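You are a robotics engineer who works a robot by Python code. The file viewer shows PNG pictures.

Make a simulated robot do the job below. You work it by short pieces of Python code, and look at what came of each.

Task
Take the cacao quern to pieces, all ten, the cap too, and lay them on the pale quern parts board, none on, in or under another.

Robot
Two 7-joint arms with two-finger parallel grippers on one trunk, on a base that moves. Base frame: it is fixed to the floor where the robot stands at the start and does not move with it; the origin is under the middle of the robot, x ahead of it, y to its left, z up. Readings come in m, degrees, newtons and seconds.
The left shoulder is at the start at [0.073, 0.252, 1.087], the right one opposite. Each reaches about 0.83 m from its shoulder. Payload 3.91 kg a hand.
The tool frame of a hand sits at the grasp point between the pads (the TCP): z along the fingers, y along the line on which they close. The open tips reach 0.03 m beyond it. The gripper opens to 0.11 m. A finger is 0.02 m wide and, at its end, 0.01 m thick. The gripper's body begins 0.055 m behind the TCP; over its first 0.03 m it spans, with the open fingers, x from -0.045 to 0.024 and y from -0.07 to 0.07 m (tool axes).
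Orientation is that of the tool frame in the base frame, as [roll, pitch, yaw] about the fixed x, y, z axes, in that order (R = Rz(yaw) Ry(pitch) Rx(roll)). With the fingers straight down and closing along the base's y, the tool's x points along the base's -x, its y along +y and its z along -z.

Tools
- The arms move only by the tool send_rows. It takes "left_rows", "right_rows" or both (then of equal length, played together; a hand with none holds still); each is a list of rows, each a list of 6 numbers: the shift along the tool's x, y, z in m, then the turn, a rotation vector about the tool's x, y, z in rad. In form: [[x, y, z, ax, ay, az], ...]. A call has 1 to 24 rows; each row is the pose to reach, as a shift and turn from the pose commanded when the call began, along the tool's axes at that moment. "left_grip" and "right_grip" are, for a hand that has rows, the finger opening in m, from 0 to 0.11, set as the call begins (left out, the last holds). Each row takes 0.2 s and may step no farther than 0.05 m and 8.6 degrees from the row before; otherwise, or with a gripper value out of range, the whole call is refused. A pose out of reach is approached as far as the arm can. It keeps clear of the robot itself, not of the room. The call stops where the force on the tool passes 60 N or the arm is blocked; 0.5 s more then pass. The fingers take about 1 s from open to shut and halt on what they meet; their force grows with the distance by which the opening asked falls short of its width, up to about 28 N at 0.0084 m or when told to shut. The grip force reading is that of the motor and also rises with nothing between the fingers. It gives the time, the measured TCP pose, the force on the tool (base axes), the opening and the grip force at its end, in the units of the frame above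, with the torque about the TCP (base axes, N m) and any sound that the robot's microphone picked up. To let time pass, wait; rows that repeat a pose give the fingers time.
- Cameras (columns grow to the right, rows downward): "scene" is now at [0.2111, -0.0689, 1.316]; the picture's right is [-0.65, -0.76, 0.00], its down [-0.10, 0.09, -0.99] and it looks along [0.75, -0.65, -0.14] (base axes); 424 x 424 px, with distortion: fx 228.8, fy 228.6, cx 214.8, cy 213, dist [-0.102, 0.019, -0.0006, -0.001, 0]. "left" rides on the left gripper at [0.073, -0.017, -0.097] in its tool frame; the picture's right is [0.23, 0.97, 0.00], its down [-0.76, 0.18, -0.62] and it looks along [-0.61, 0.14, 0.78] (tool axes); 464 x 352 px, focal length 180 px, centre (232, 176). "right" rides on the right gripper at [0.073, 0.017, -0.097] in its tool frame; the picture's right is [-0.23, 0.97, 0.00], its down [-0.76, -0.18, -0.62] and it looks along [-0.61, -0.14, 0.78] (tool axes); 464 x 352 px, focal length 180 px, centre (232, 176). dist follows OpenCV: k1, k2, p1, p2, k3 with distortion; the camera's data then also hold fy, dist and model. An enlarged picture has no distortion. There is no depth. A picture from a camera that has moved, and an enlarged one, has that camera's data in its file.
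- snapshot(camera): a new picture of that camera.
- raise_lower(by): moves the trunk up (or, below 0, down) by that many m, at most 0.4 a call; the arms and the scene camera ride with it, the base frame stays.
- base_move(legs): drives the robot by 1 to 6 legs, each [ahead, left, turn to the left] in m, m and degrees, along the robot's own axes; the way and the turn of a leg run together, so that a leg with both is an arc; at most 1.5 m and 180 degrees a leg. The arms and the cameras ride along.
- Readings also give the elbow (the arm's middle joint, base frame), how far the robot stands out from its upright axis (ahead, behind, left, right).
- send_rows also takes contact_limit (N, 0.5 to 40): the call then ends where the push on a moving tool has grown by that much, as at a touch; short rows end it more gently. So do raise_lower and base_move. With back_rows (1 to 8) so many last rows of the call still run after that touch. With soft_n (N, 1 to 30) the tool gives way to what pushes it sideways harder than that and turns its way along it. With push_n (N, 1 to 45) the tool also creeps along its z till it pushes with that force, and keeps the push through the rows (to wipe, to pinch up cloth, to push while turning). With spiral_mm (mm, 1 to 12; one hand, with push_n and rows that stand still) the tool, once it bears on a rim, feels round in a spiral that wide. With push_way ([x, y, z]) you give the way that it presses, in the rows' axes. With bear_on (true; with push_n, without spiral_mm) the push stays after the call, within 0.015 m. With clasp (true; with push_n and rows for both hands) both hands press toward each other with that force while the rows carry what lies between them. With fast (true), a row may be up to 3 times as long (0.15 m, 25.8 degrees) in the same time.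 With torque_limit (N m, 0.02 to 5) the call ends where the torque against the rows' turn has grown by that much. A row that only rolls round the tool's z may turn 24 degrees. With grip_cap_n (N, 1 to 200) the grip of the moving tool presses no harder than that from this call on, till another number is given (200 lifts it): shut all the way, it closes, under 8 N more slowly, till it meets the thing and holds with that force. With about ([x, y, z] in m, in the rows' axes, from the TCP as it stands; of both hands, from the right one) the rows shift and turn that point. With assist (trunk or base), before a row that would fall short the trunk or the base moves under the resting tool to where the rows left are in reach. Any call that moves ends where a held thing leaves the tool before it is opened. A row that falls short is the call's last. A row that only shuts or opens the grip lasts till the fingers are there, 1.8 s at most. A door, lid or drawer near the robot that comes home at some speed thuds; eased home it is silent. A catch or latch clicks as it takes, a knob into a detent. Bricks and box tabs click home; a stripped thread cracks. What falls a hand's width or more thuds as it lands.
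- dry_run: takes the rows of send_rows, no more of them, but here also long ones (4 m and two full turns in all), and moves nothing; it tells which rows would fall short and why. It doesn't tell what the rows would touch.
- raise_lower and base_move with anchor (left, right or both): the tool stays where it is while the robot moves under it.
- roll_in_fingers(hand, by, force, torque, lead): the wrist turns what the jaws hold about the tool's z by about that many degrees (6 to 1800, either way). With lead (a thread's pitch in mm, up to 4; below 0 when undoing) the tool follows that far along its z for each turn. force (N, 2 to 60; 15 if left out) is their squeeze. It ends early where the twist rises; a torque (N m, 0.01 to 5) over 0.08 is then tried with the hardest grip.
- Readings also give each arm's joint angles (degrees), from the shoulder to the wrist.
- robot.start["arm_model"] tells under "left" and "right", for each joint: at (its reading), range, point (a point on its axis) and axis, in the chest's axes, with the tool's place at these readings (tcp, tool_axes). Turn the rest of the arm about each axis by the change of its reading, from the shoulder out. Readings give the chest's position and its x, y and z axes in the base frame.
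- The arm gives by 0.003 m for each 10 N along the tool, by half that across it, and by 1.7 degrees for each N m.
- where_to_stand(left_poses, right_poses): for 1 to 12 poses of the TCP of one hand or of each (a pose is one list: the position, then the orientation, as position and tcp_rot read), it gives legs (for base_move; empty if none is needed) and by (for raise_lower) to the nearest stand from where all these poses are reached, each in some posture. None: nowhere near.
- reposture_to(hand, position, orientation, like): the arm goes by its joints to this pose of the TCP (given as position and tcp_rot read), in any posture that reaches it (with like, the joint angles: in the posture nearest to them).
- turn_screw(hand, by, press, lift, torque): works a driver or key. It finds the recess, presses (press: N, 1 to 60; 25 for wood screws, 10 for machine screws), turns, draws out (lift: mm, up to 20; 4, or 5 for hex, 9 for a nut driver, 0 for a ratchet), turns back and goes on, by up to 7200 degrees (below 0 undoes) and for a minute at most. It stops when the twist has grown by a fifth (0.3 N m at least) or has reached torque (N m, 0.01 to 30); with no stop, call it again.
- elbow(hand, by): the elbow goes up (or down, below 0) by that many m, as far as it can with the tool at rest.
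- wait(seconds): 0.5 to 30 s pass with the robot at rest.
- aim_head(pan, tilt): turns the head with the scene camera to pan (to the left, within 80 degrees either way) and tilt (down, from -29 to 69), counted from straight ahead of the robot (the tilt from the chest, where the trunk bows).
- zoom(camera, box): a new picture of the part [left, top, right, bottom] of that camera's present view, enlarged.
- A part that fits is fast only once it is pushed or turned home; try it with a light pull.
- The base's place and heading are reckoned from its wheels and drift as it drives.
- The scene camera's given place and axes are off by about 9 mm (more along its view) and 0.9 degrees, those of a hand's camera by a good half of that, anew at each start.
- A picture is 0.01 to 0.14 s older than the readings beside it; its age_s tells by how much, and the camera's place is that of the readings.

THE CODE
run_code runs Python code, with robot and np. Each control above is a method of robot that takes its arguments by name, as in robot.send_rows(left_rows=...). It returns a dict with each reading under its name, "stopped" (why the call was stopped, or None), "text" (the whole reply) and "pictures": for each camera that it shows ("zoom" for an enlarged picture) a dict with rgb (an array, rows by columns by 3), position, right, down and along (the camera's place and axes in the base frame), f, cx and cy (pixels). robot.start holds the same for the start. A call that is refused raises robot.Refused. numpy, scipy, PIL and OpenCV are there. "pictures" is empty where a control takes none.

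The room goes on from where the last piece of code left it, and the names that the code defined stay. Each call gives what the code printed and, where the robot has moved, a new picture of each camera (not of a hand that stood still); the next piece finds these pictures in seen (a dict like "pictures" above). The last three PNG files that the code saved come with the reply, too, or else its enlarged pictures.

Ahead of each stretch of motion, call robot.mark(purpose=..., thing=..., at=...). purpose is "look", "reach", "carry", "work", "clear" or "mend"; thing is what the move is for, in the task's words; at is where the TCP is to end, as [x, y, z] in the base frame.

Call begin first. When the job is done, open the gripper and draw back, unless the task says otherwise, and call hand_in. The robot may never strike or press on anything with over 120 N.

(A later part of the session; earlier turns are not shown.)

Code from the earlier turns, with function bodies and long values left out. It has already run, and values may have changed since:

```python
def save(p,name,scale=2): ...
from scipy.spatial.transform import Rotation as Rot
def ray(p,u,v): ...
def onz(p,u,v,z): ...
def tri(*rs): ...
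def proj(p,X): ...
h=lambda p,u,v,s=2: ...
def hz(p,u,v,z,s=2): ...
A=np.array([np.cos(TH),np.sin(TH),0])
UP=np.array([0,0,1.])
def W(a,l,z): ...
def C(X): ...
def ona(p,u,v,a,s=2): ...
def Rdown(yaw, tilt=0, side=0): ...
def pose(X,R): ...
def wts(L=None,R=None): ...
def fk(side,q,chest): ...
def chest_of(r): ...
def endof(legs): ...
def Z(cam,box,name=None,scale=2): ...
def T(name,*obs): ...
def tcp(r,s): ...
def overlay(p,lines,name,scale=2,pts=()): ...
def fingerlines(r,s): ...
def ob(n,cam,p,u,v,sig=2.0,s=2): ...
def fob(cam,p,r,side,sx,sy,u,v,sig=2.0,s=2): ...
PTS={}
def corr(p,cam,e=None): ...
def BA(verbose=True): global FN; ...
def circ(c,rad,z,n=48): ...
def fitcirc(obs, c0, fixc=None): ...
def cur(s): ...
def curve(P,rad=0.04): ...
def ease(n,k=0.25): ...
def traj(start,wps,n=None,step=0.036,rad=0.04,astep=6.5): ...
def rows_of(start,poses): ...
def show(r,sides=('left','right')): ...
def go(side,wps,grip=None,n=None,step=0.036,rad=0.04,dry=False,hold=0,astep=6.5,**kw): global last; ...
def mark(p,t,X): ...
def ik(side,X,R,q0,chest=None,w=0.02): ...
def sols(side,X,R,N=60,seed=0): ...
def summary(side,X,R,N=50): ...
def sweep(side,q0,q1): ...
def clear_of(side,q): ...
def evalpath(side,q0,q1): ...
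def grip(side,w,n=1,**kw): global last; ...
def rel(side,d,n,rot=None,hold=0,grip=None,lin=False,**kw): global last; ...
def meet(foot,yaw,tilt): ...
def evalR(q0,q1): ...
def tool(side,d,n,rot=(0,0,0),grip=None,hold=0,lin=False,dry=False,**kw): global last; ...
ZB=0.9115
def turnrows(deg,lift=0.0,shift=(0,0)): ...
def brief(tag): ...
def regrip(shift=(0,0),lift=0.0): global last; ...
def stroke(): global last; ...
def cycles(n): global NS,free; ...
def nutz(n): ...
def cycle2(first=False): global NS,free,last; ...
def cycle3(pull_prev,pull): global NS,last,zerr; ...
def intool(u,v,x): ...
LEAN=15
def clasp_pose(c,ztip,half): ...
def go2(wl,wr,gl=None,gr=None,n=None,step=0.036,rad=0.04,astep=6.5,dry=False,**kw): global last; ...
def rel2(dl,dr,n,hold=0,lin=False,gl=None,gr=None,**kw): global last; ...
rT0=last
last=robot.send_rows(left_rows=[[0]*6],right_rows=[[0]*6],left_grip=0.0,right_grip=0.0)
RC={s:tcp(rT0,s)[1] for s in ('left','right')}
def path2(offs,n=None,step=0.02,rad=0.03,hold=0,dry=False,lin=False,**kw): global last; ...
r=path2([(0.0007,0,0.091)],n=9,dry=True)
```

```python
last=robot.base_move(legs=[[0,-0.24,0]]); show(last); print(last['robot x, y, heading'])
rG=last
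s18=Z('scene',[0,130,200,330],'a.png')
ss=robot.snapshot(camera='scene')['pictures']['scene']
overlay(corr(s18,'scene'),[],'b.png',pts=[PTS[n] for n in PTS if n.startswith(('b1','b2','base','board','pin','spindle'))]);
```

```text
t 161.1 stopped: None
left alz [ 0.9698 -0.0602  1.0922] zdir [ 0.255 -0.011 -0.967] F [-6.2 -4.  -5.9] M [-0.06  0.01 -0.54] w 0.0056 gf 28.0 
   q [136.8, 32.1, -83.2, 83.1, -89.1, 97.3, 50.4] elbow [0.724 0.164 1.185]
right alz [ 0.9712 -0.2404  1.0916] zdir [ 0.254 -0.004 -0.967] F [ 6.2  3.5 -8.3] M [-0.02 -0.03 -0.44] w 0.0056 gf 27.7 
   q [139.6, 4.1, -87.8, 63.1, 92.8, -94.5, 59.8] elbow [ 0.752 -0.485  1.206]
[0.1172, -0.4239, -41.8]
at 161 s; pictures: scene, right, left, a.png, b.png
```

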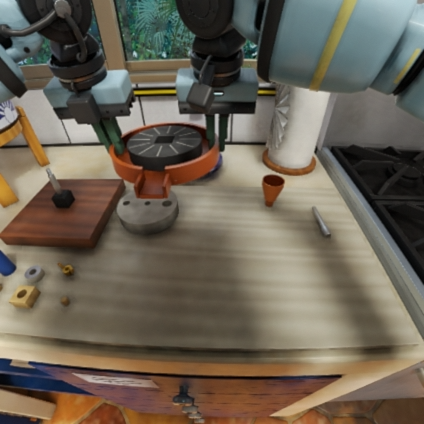

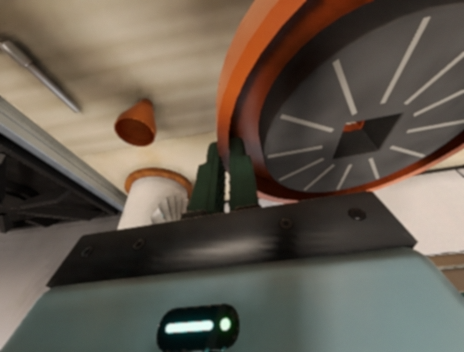

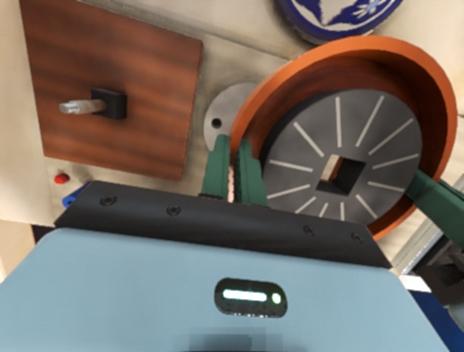

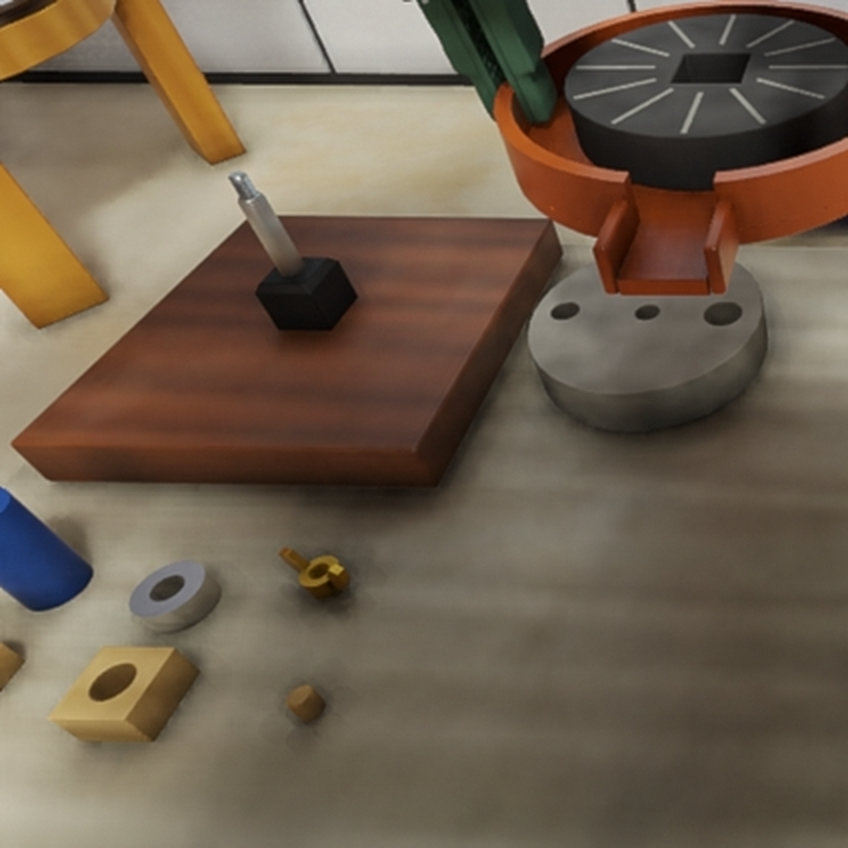

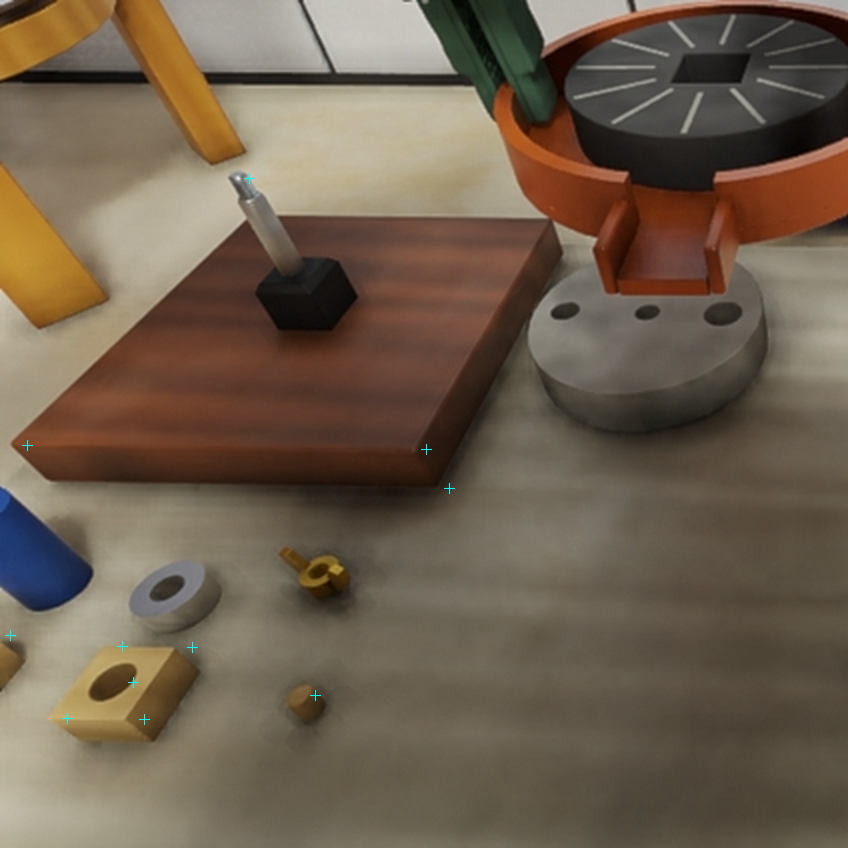

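```python
s19=Z('scene',[220,150,424,370],'a.png'); r10=Z('right',[0,20,200,172],'b.png'); l12=Z('left',[30,60,260,234],'c.png')
sc=corr(s18,'scene')
for n,(u,v) in {'b2h':(113,682),'pin':(301,696),'baseFRtop':(414,452),'baseFLtop':(12,444)}.items(): print(n,C(hz(sc,u,v,PTS[n][2]))-C(PTS[n]))
print('US',C(hz(sc,647,312,0.9395)))
```

```text
b2h [0.0002 0.0082 0.    ]
pin [-0.0001  0.0058  0.    ]
baseFRtop [-0.0014  0.0057  0.    ]
baseFLtop [0.0014 0.0084 0.    ]
US [ 0.9769 -0.0881  0.9395]
at 161 s; pictures: a.png, b.png, c.png
```

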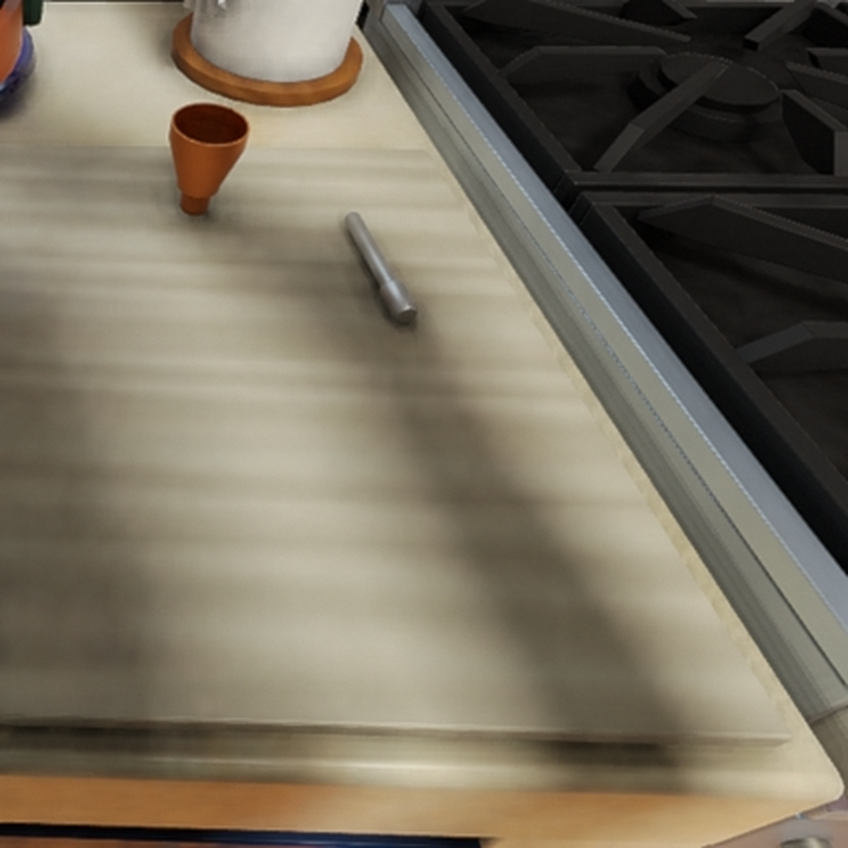

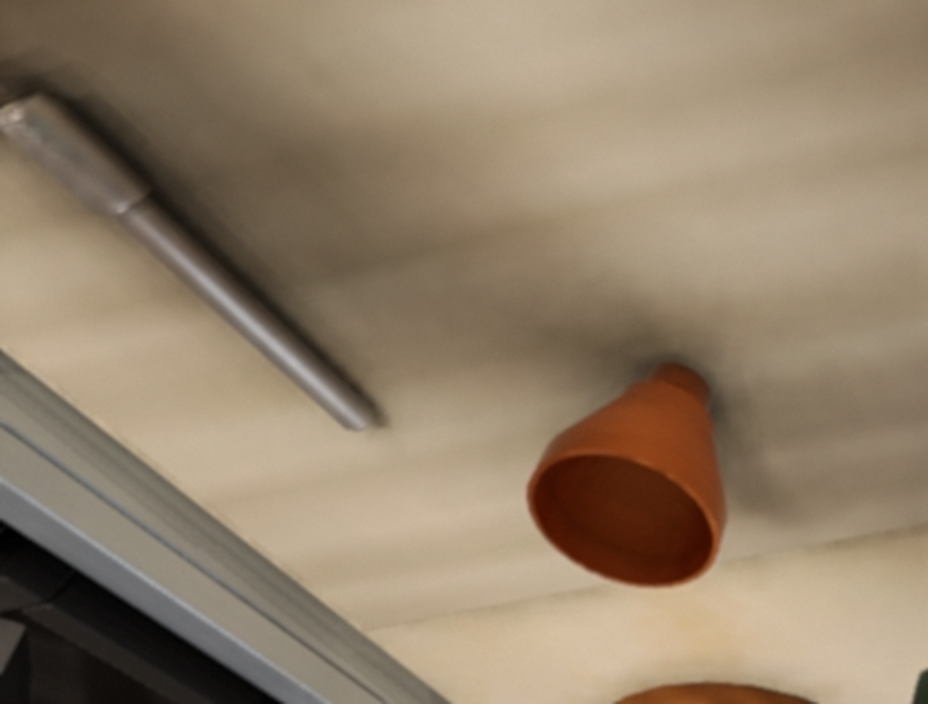

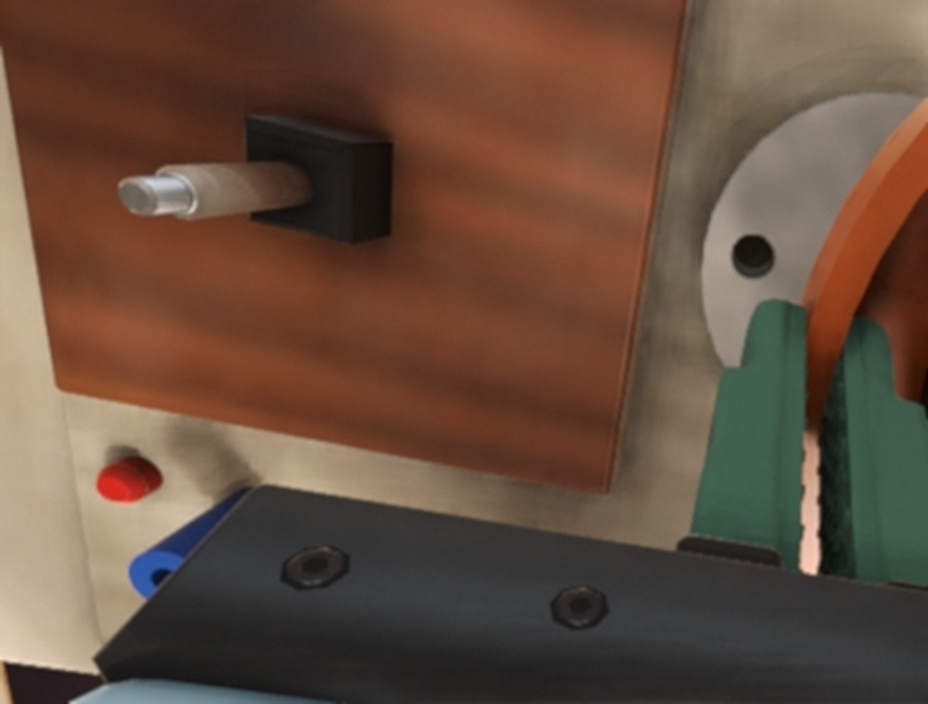

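```python
sc=corr(s19,'scene'); rc=corr(r10,'right')
T('pegfoot',(sc,406,316),(rc,17,110)); T('pegtip',(sc,352,218),(rc,362,421)); T('hopper',(sc,209,124),(rc,625,517))
print('board FR',C(hz(sc,790,735,ZB)),'front',C(hz(sc,200,722,ZB)))
mid=C((cur('left')[0]+cur('right')[0])/2); cen=mid[:2]+np.array([0.0045,0]); print(cen)
TT=np.array([0.843,-0.342]); d=TT-cen
bottom=0.9415+(mid[2]-0.9852); drop=bottom-ZB; print(d,drop)
offs=[(d[0],d[1],-0.035),(d[0],d[1],-(drop-0.01))]
r=path2(offs,step=0.018,rad=0.04,dry=True)
```

```text
pegfoot [ 0.8924 -0.4623  0.9188] [3.6 3.6]
pegtip [ 0.98   -0.4614  0.9159] [2.9 2.9]
hopper [ 0.9949 -0.3601  0.9809] [1.8 1.8]
board FR [ 0.6834 -0.5246  0.9115] front [ 0.6918 -0.3043  0.9115]
[ 0.975  -0.1503]
[-0.132  -0.1917] 0.13670000000000004
22 every row is in reach
at 161 s; pictures: scene
```

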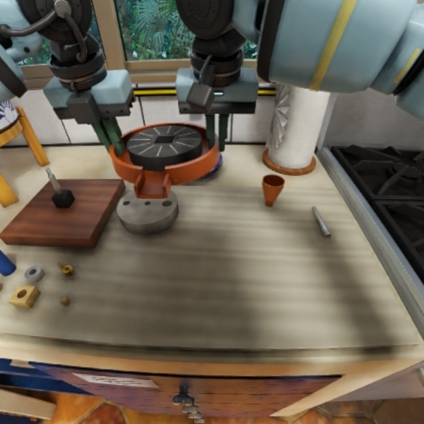

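```python
path2(offs,step=0.018,rad=0.04)
if not last['stopped']:
    path2([(0,0,-0.016)],n=6,lin=True,contact_limit=6.5)
Z('scene',[150,170,370,390],'a.png');
```

```text
t 165.9 stopped: None
left alz [ 0.832  -0.2482  0.9679] zdir [ 0.25  -0.01  -0.968] F [ 1.1 -3.2 -7.2] M [0.06 0.07 0.08] w 0.0055 gf 27.8 
   q [128.9, 13.7, -90.1, 105.6, -95.7, 89.6, 91.2] elbow [0.766 0.064 1.151]
right alz [ 0.8377 -0.4305  0.965 ] zdir [ 0.257 -0.    -0.966] F [-0.7  2.6 -5.7] M [ 0.04 -0.08  0.03] w 0.0054 gf 28.3 
   q [128.7, 47.8, -90.5, 122.6, 83.8, -88.0, 75.4] elbow [ 0.678 -0.718  1.136]
  | left joints allow a turn about the tool's z of: [260.0, -80.0]
  | right joints allow a turn about the tool's z of: [90.0, -240.0]
t 167.8 stopped: stopped in row 6 (left hand): the force on the tool changed by as much as was asked; the commanded pose now lies on the row's line, as far along as the tool got
left alz [ 0.8308 -0.2473  0.9547] zdir [ 0.255 -0.007 -0.967] F [ 1.3 -2.6 -5.1] M [-0.06 -0.09  0.02] w 0.0055 gf 28.1 
   q [127.7, 13.8, -91.1, 106.1, -97.3, 88.8, 91.7] elbow [0.765 0.063 1.143]
right alz [ 0.8372 -0.4291  0.9517] zdir [ 0.257 -0.001 -0.966] F [ 0.2  2.7 -5.8] M [ 0.1  -0.02  0.01] w 0.0054 gf 28.2 
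   q [127.1, 47.9, -91.1, 122.9, 81.9, -87.1, 75.9] elbow [ 0.676 -0.72   1.131]
  | left joints allow a turn about the tool's z of: [260.0, -80.0]
  | right joints allow a turn about the tool's z of: [100.0, -240.0]
  | stopped in row 6 (left hand): the force on the tool changed by as much as was asked; the commanded pose now lies on the row's line, as far along as the tool got
at 168 s; pictures: scene, right, left, a.png
```

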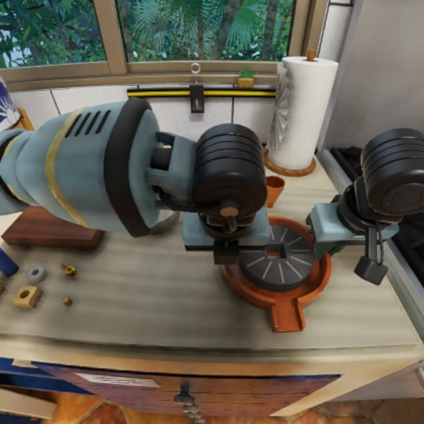

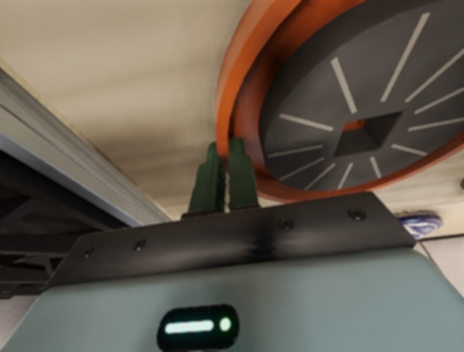

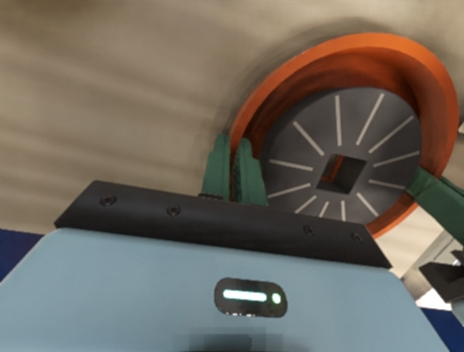

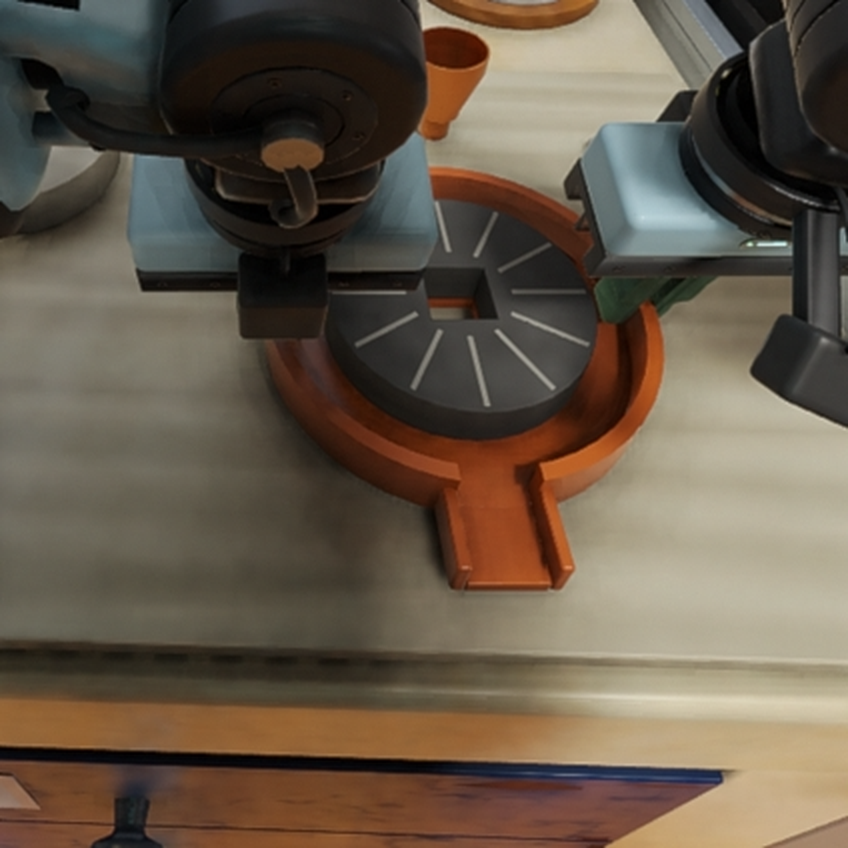

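```python
path2([(0,0,-0.003)],n=2,lin=True)
Fz=last['left_force'][2]+last['right_force'][2]; print(Fz)
if Fz>-5:
    mark("clear","tray",cur('right')[0])
    last=robot.send_rows(left_rows=[[0]*6],right_rows=[[0]*6],left_grip=0.019,right_grip=0.019); show(last)
    rT1=last
l13=Z('left',[200,20,464,250],'b.png'); r11=Z('right',[200,0,464,220],'c.png'); s20=Z('scene',[190,190,360,360],'a.png')
```

```text
t 168.5 stopped: None
left alz [ 0.8307 -0.2473  0.9547] zdir [ 0.255 -0.007 -0.967] F [ 2.5 -1.4  2.3] M [0.13 0.11 0.01] w 0.0055 gf 28.2 
   q [127.7, 13.7, -91.1, 106.0, -97.3, 88.8, 91.7] elbow [0.765 0.063 1.143]
right alz [ 0.8372 -0.4291  0.9517] zdir [ 0.257 -0.001 -0.966] F [0.4 1.5 1.6] M [0.08 0.04 0.06] w 0.0053 gf 27.7 
   q [127.0, 47.9, -91.1, 122.8, 81.9, -87.0, 75.7] elbow [ 0.676 -0.72   1.131]
  | left joints allow a turn about the tool's z of: [260.0, -80.0]
  | right joints allow a turn about the tool's z of: [100.0, -250.0]
3.9
t 170.2 stopped: None
left alz [ 0.8315 -0.2472  0.9539] zdir [ 0.255 -0.007 -0.967] F [0.2 0.2 1.1] M [ 0.01 -0.03  0.  ] w 0.0196 gf 0.1 
   q [127.7, 13.7, -91.1, 106.1, -97.3, 88.9, 91.7] elbow [0.765 0.063 1.143]
right alz [ 0.8368 -0.4293  0.9519] zdir [ 0.257 -0.001 -0.966] F [-0.2 -0.5  0.2] M [-0.01  0.02 -0.02] w 0.0195 gf 0.1 
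   q [127.0, 47.9, -91.0, 122.9, 81.9, -87.1, 75.7] elbow [ 0.677 -0.716  1.127]
  | left joints allow a turn about the tool's z of: [260.0, -80.0]
  | right joints allow a turn about the tool's z of: [100.0, -250.0]
at 170 s; pictures: scene, right, left, b.png, c.png, a.png
```

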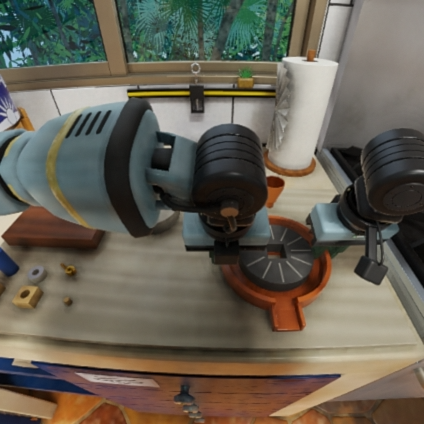

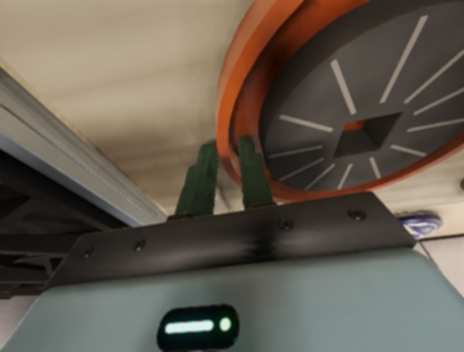

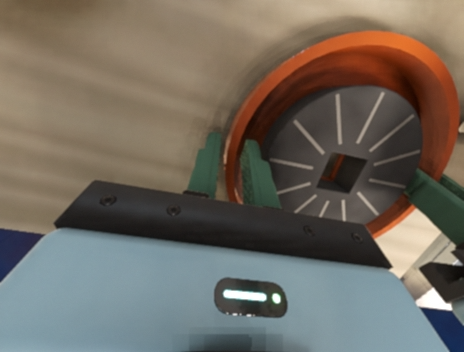

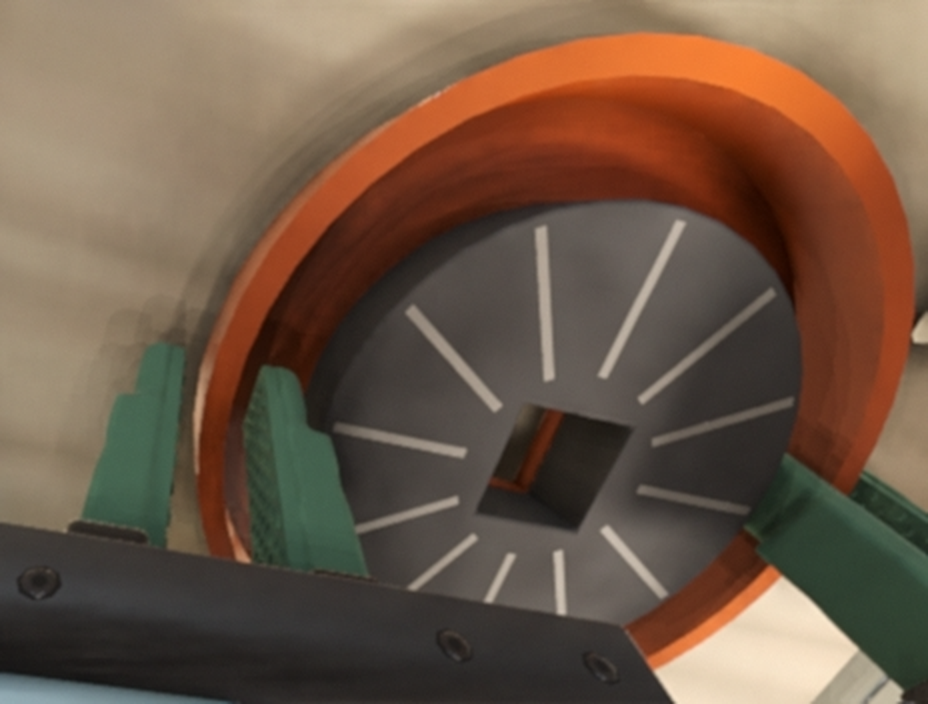

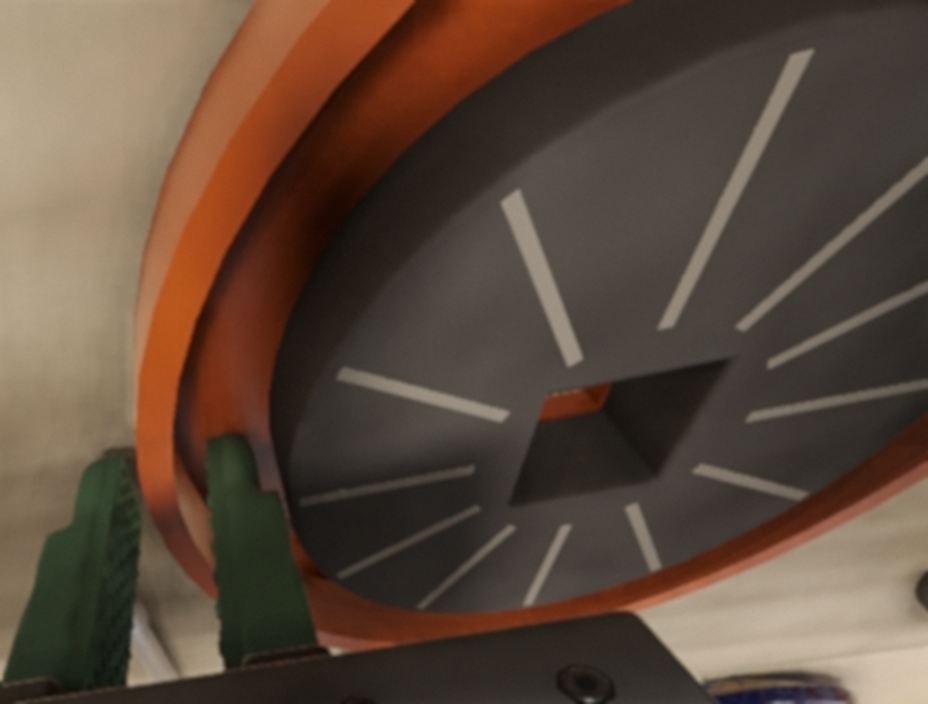

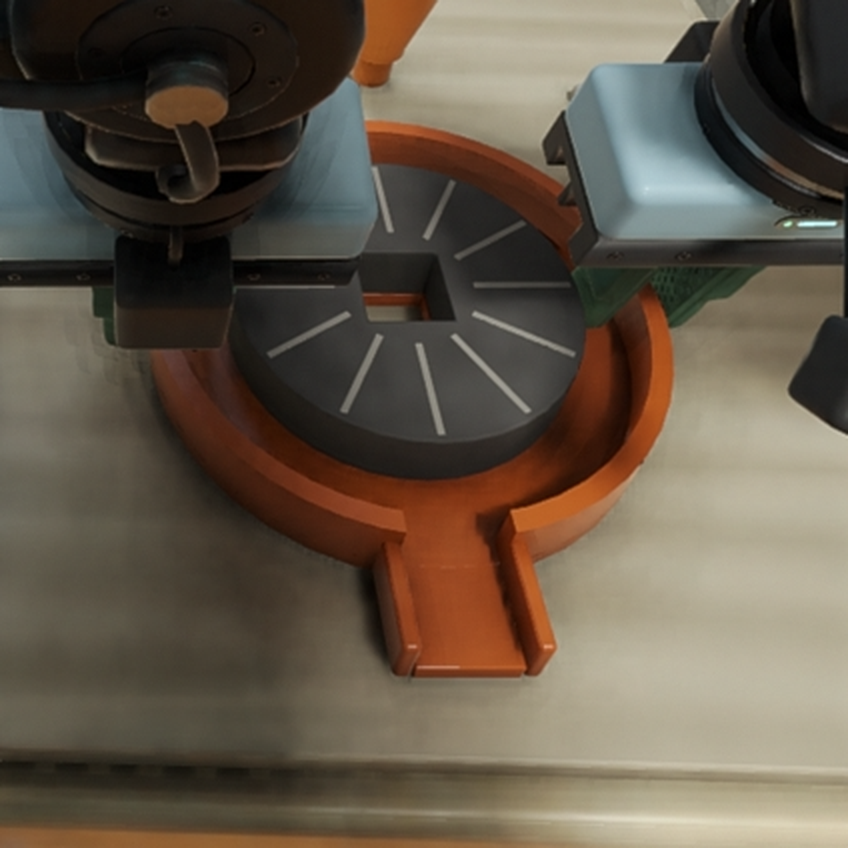

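```python
lc=corr(l13,'left'); rc=corr(r11,'right'); sc=corr(s20,'scene')
c1=T('BL',(lc,527,403),(rc,661,479)); c2=T('BR',(lc,633,427),(rc,509,506),(sc,438,254)); c3=T('FR',(lc,582,533),(rc,550,391),(sc,455,321)); c4=T('FL',(lc,476,513),(rc,729,358),(sc,367,321))
LS=C((c1+c2+c3+c4)/4); print(LS)
PT=1.9
RLc=Rot.from_rotvec(A*np.radians(-PT))*Rdown(180,-LEAN); RRc=Rot.from_rotvec(A*np.radians(PT))*Rdown(0,LEAN)
GL,GR=clasp_pose(LS,0.9245,0.0955); print(C(GL),C(GR),C(cur('left')[0]),C(cur('right')[0]))
GL2,GR2=clasp_pose(LS,0.9245,0.084); D=W(0.79,-0.123,0)-W(LS[0],LS[1],0)
go2([(GL2,RLc),(GL2+UP*0.04,RLc),(GL2+UP*0.04+D,RLc),(GL2+D-UP*0.005,RLc)],[(GR2,RRc),(GR2+UP*0.04,RRc),(GR2+UP*0.04+D,RRc),(GR2+D-UP*0.005,RRc)],dry=True,n=24,rad=0.005);
```

```text
BL [ 0.8564 -0.3222  0.9463] [1.1 1.1]
BR [ 0.855  -0.3542  0.945 ] [1.7 1.  2. ]
FR [ 0.823  -0.3538  0.9456] [2.7 0.6 2.2]
FL [ 0.8241 -0.3221  0.9448] [1.4 0.7 1.9]
[ 0.8396 -0.3381  0.9454]
[ 0.8349 -0.2426  0.9535] [ 0.8349 -0.4336  0.9535] [ 0.8315 -0.2472  0.9539] [ 0.8368 -0.4293  0.9519]
24 every row is in reach
at 170 s; pictures: scene
```

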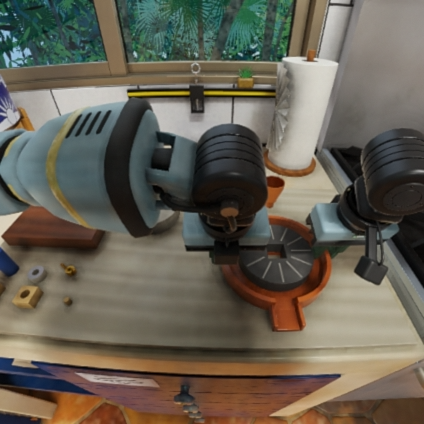

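```python
GL,GR=clasp_pose(LS,0.9245,0.0975)
mark("reach","lower stone",GR)
go2([(GL,RLc)],[(GR,RRc)],gl=0.036,gr=0.036,n=3)
RC={s:cur(s)[1] for s in ('left','right')}
if max(np.linalg.norm(last['left_force']),np.linalg.norm(last['right_force']))<6:
    path2([(0,0,0)],n=1,hold=6,lin=True,clasp=True,push_n=38)
l13=Z('left',[200,20,464,250],'b.png'); r11=Z('right',[170,40,370,190],'c.png')
```

```text
t 171.1 stopped: None
left alz [ 0.8344 -0.2406  0.9525] zdir [ 0.264 -0.036 -0.964] F [-0.3 -0.4  0.2] M [-0.03  0.02  0.01] w 0.0364 gf 0.1 
   q [126.9, 15.9, -90.9, 107.6, -98.6, 87.4, 92.6] elbow [0.762 0.073 1.136]
right alz [ 0.8349 -0.4367  0.9506] zdir [ 0.259  0.028 -0.965] F [0.1 1.1 1. ] M [ 0.01 -0.03 -0.03] w 0.0354 gf 0.1 
   q [126.3, 50.2, -90.5, 123.8, 81.9, -85.6, 74.3] elbow [ 0.67  -0.729  1.125]
  | left joints allow a turn about the tool's z of: [260.0, -80.0]
  | right joints allow a turn about the tool's z of: [100.0, -240.0]
t 172.7 stopped: None
left alz [ 0.8341 -0.2506  0.9524] zdir [ 0.26   0.002 -0.965] F [-4.8 35.5  6.4] M [ 0.6   0.01 -0.03] w 0.0304 gf 0.1 
   q [127.2, 12.9, -91.1, 104.8, -98.0, 89.3, 92.7] elbow [0.768 0.056 1.137]
right alz [ 0.8352 -0.4265  0.9518] zdir [ 0.26  -0.006 -0.965] F [ -1.4 -36.    4.1] M [-0.71 -0.04 -0.11] w 0.0291 gf 0.0 
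   q [126.4, 47.2, -90.5, 123.1, 81.4, -87.9, 76.8] elbow [ 0.683 -0.715  1.125]
  | left joints allow a turn about the tool's z of: [260.0, -80.0]
  | right joints allow a turn about the tool's z of: [90.0, -250.0]
at 173 s; pictures: scene, right, left, b.png, c.png
```

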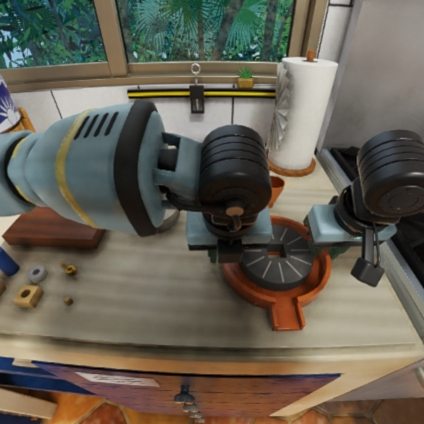

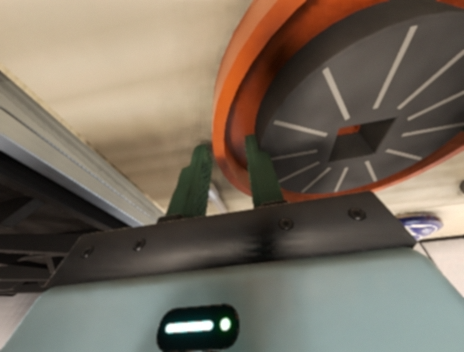

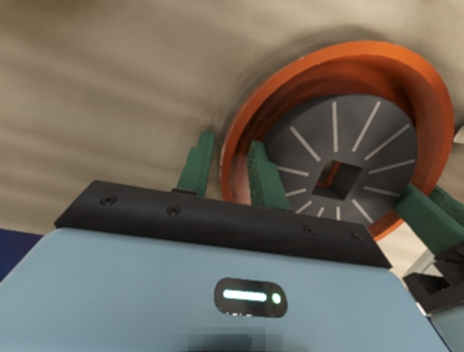

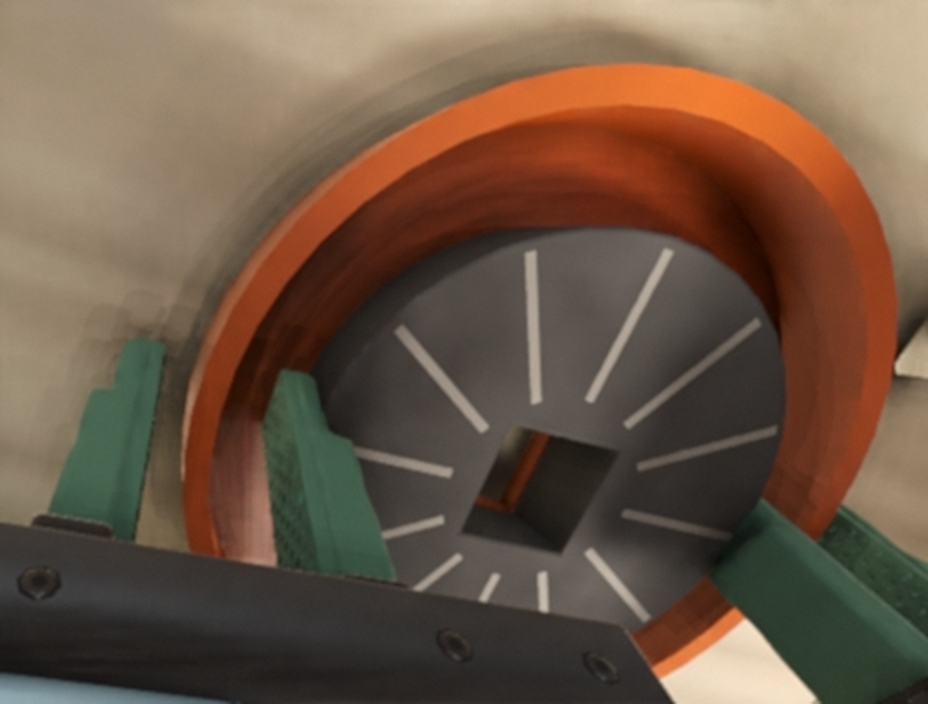

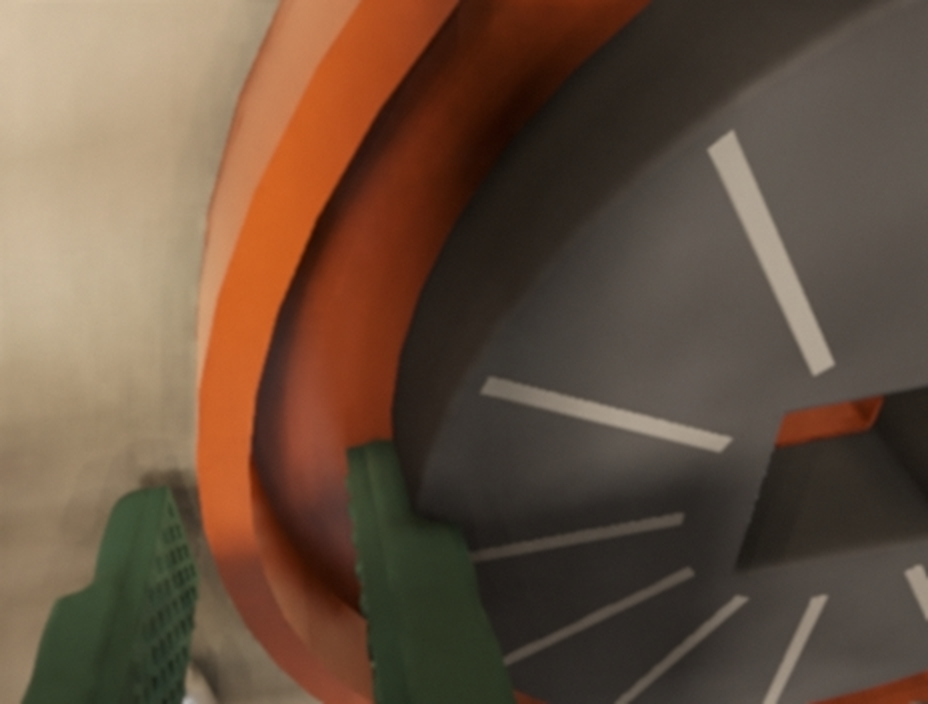

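```python
mark("carry","lower stone",W(0.785,-0.211,0.947))
path2([(0,0,0.039)],n=7,clasp=True,push_n=38)
rL=last
l14=Z('left',[200,20,464,250],'b.png'); r12=Z('right',[170,40,370,190],'c.png'); s21=Z('scene',[190,170,360,340],'a.png')
```

```text
t 175.4 stopped: None
left alz [ 0.8366 -0.2519  0.9881] zdir [ 0.255  0.011 -0.967] F [-0.2 38.3 -4.1] M [0.86 0.   0.06] w 0.0295 gf 0.0 
   q [130.1, 12.4, -88.2, 103.0, -94.2, 92.5, 91.3] elbow [0.765 0.053 1.156]
right alz [ 0.8366 -0.4266  0.9861] zdir [ 0.253 -0.019 -0.967] F [  0.4 -36.7  -3.1] M [-0.86  0.03 -0.18] w 0.0287 gf 0.1 
   q [129.6, 46.2, -87.6, 121.5, 86.1, -91.8, 76.0] elbow [ 0.683 -0.709  1.14 ]
  | left joints allow a turn about the tool's z of: [260.0, -80.0]
  | right joints allow a turn about the tool's z of: [90.0, -240.0]
at 176 s; pictures: scene, right, left, b.png, c.png, a.png
```

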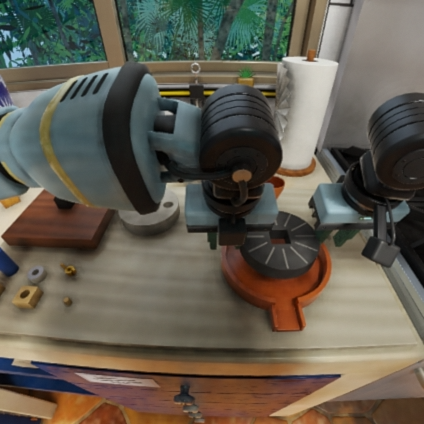

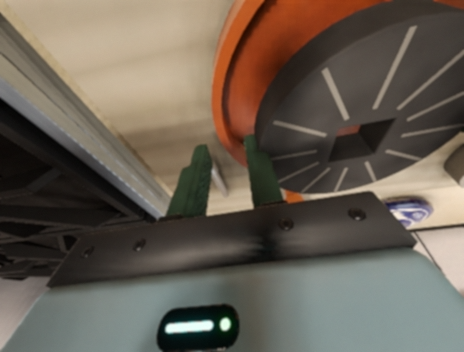

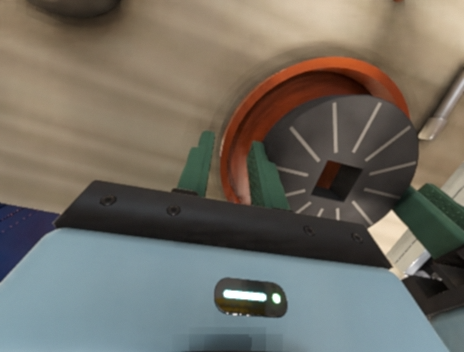

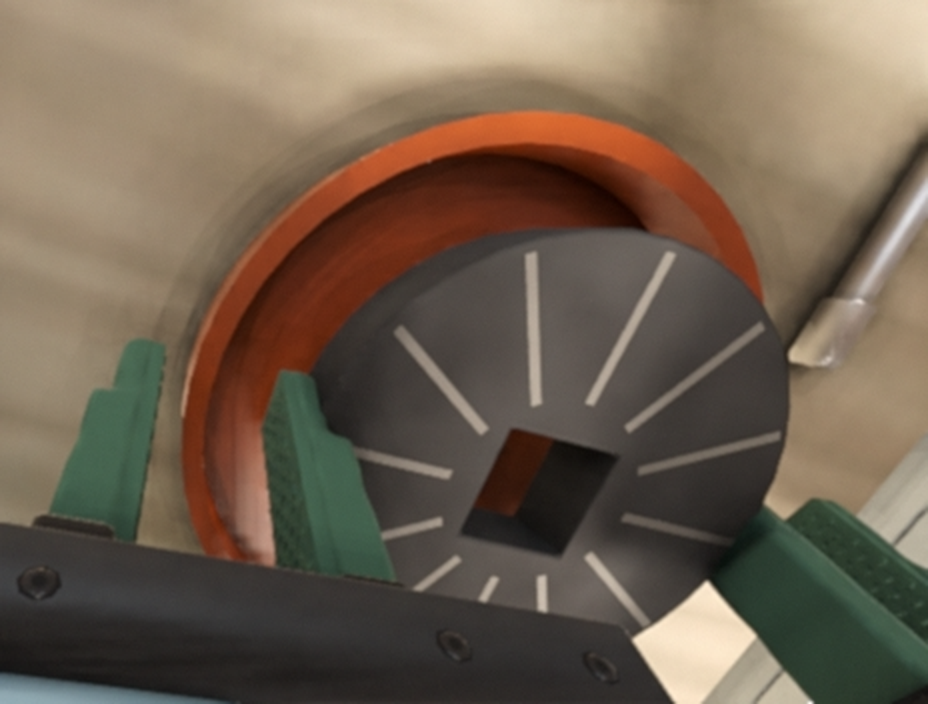

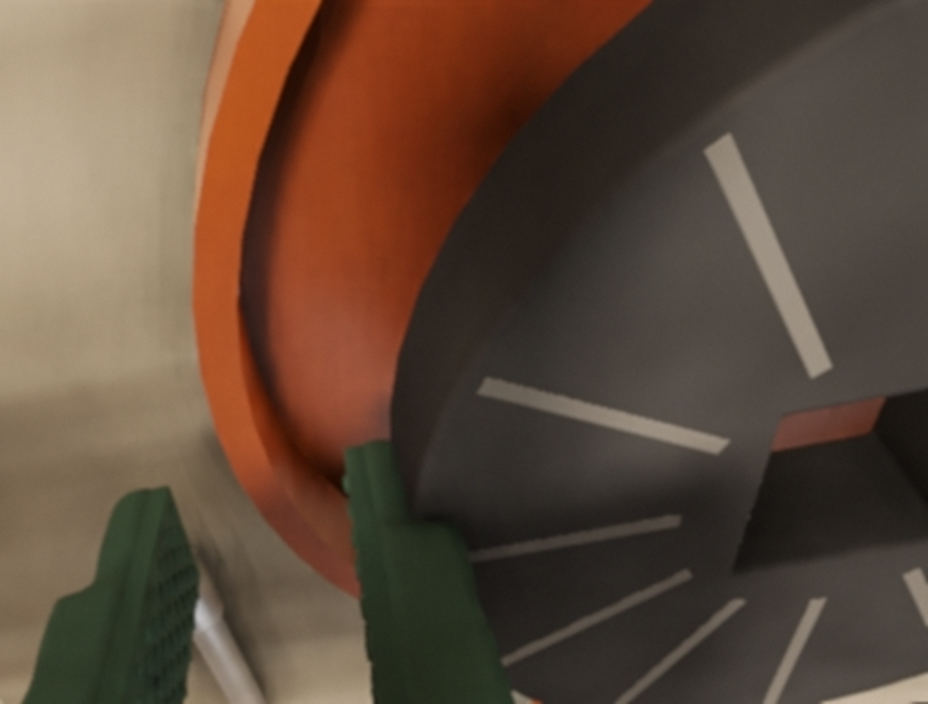

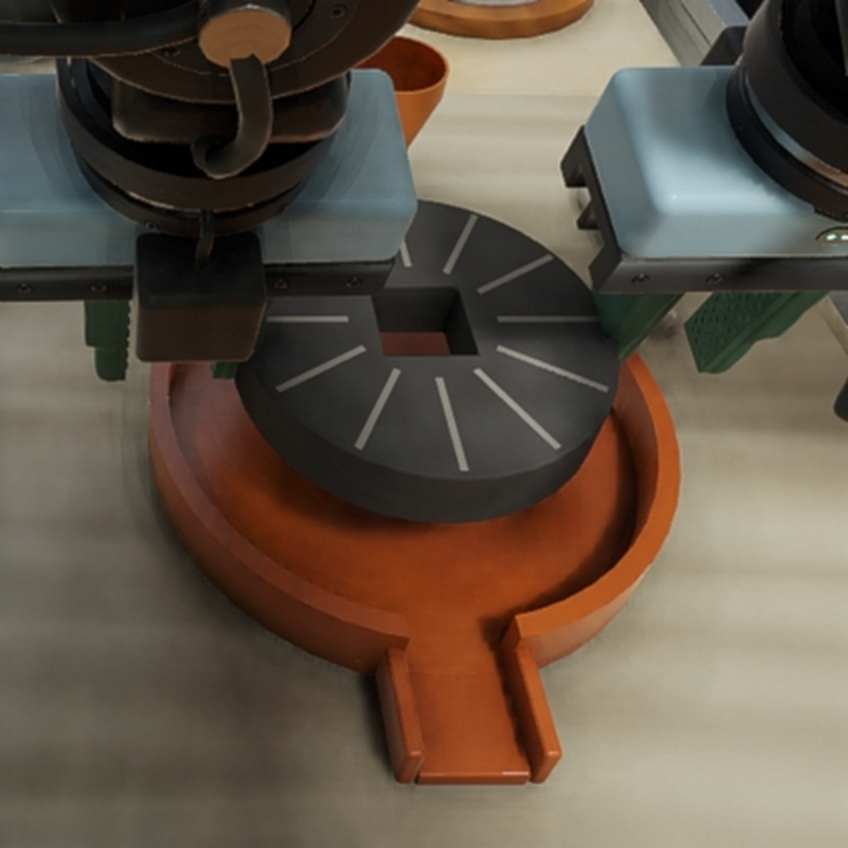

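```python
path2([(-0.051,0.218,0.001)],n=24,clasp=True,push_n=38)
l15=Z('left',[200,20,464,250],'b.png'); r13=Z('right',[170,40,370,190],'c.png')
```

```text
t 183.6 stopped: None
left alz [ 0.7849 -0.0335  0.9888] zdir [ 0.257  0.002 -0.966] F [-0.3 33.5 -3.2] M [0.8  0.04 0.06] w 0.0304 gf 0.1 
   q [127.7, 53.5, -82.8, 133.3, -92.1, 94.2, 80.3] elbow [0.662 0.261 1.131]
right alz [ 0.7859 -0.2096  0.9872] zdir [ 0.257 -0.016 -0.966] F [  1.3 -32.7  -4. ] M [-0.7  -0.02 -0.03] w 0.0299 gf 0.0 
   q [129.4, 8.9, -85.9, 109.4, 86.2, -95.6, 100.5] elbow [ 0.764 -0.514  1.151]
  | left joints allow a turn about the tool's z of: [250.0, -90.0]
  | right joints allow a turn about the tool's z of: [70.0, -270.0]
at 184 s; pictures: scene, right, left, b.png, c.png
```

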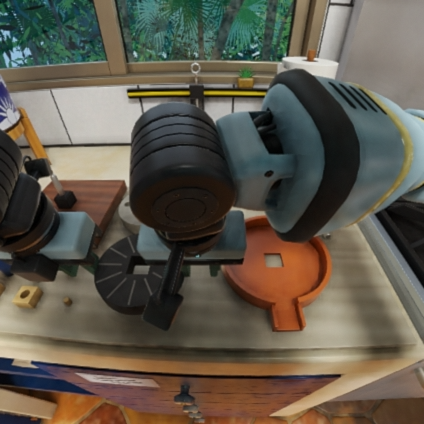

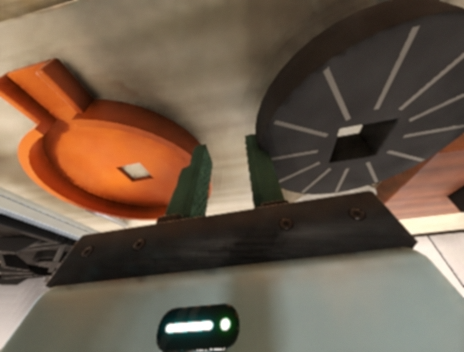

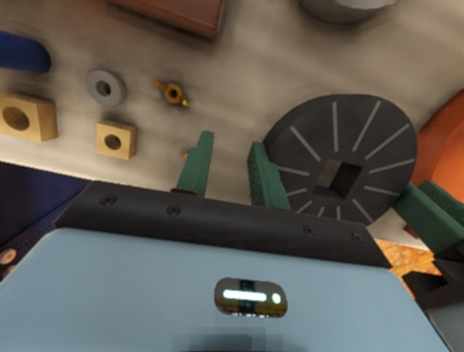

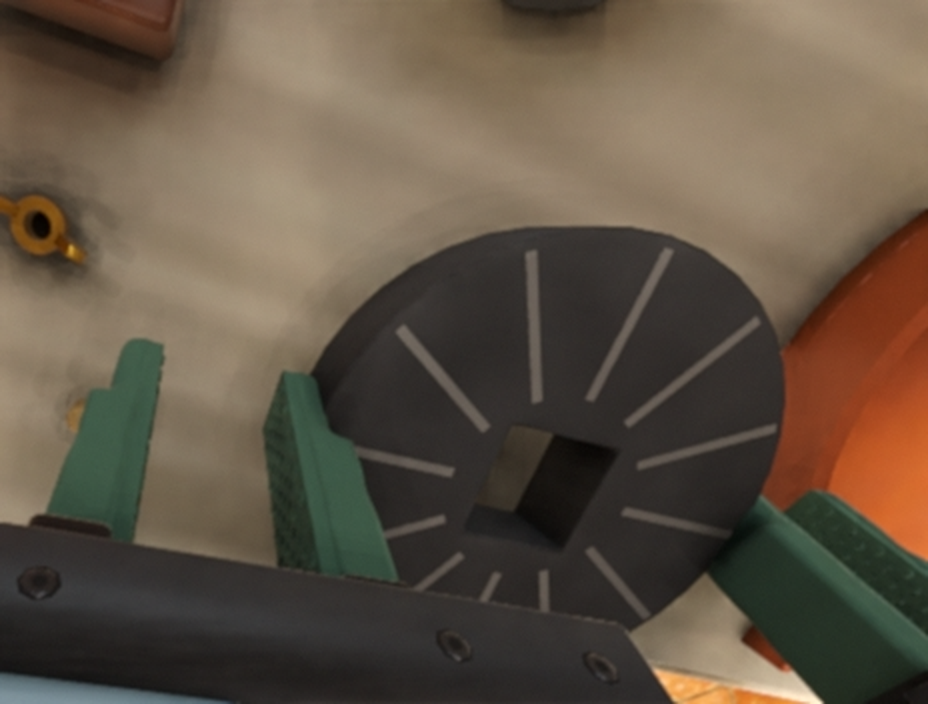

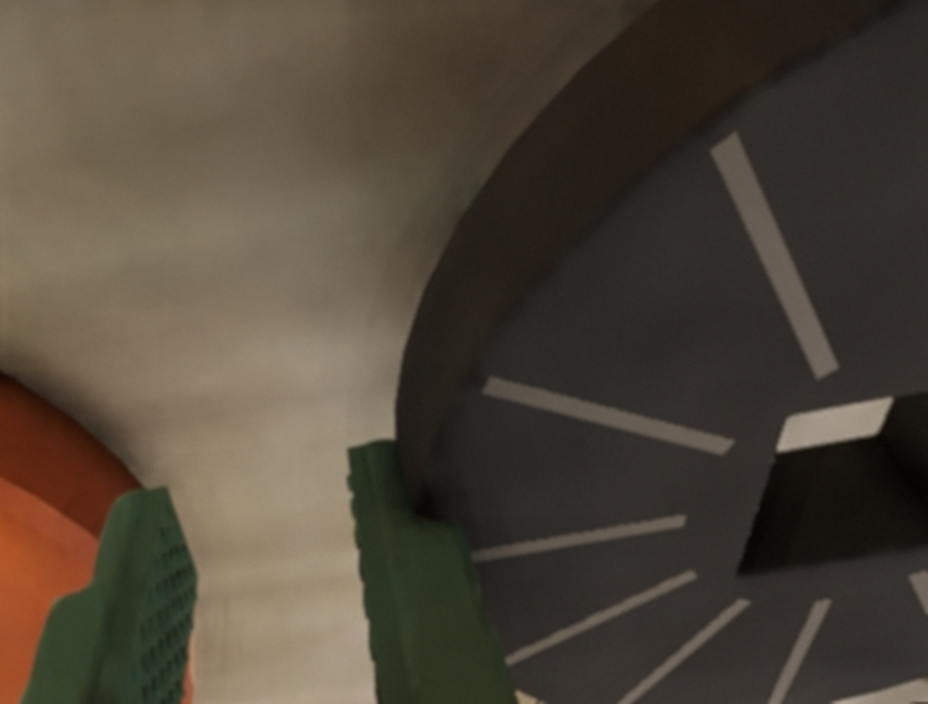

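```python
path2([(0,0.003,-0.044)],n=9,clasp=True,push_n=36)
Z('left',[200,20,464,250],'b.png');
```

```text
t 188.3 stopped: None
left alz [ 0.7852 -0.0303  0.9462] zdir [ 0.259  0.01  -0.966] F [ 0.  36.1 -4.4] M [0.82 0.02 0.09] w 0.0301 gf 0.0 
   q [122.4, 54.5, -85.9, 134.8, -99.5, 91.3, 80.9] elbow [0.658 0.264 1.108]
right alz [ 0.7847 -0.2057  0.9442] zdir [ 0.257 -0.018 -0.966] F [  1.1 -35.6   0. ] M [-0.66 -0.09  0.02] w 0.0291 gf 0.1 
   q [125.4, 8.2, -89.7, 110.0, 80.9, -93.1, 101.9] elbow [ 0.766 -0.509  1.129]
  | left joints allow a turn about the tool's z of: [250.0, -90.0]
  | right joints allow a turn about the tool's z of: [70.0, -270.0]
at 188 s; pictures: scene, right, left, b.png
```

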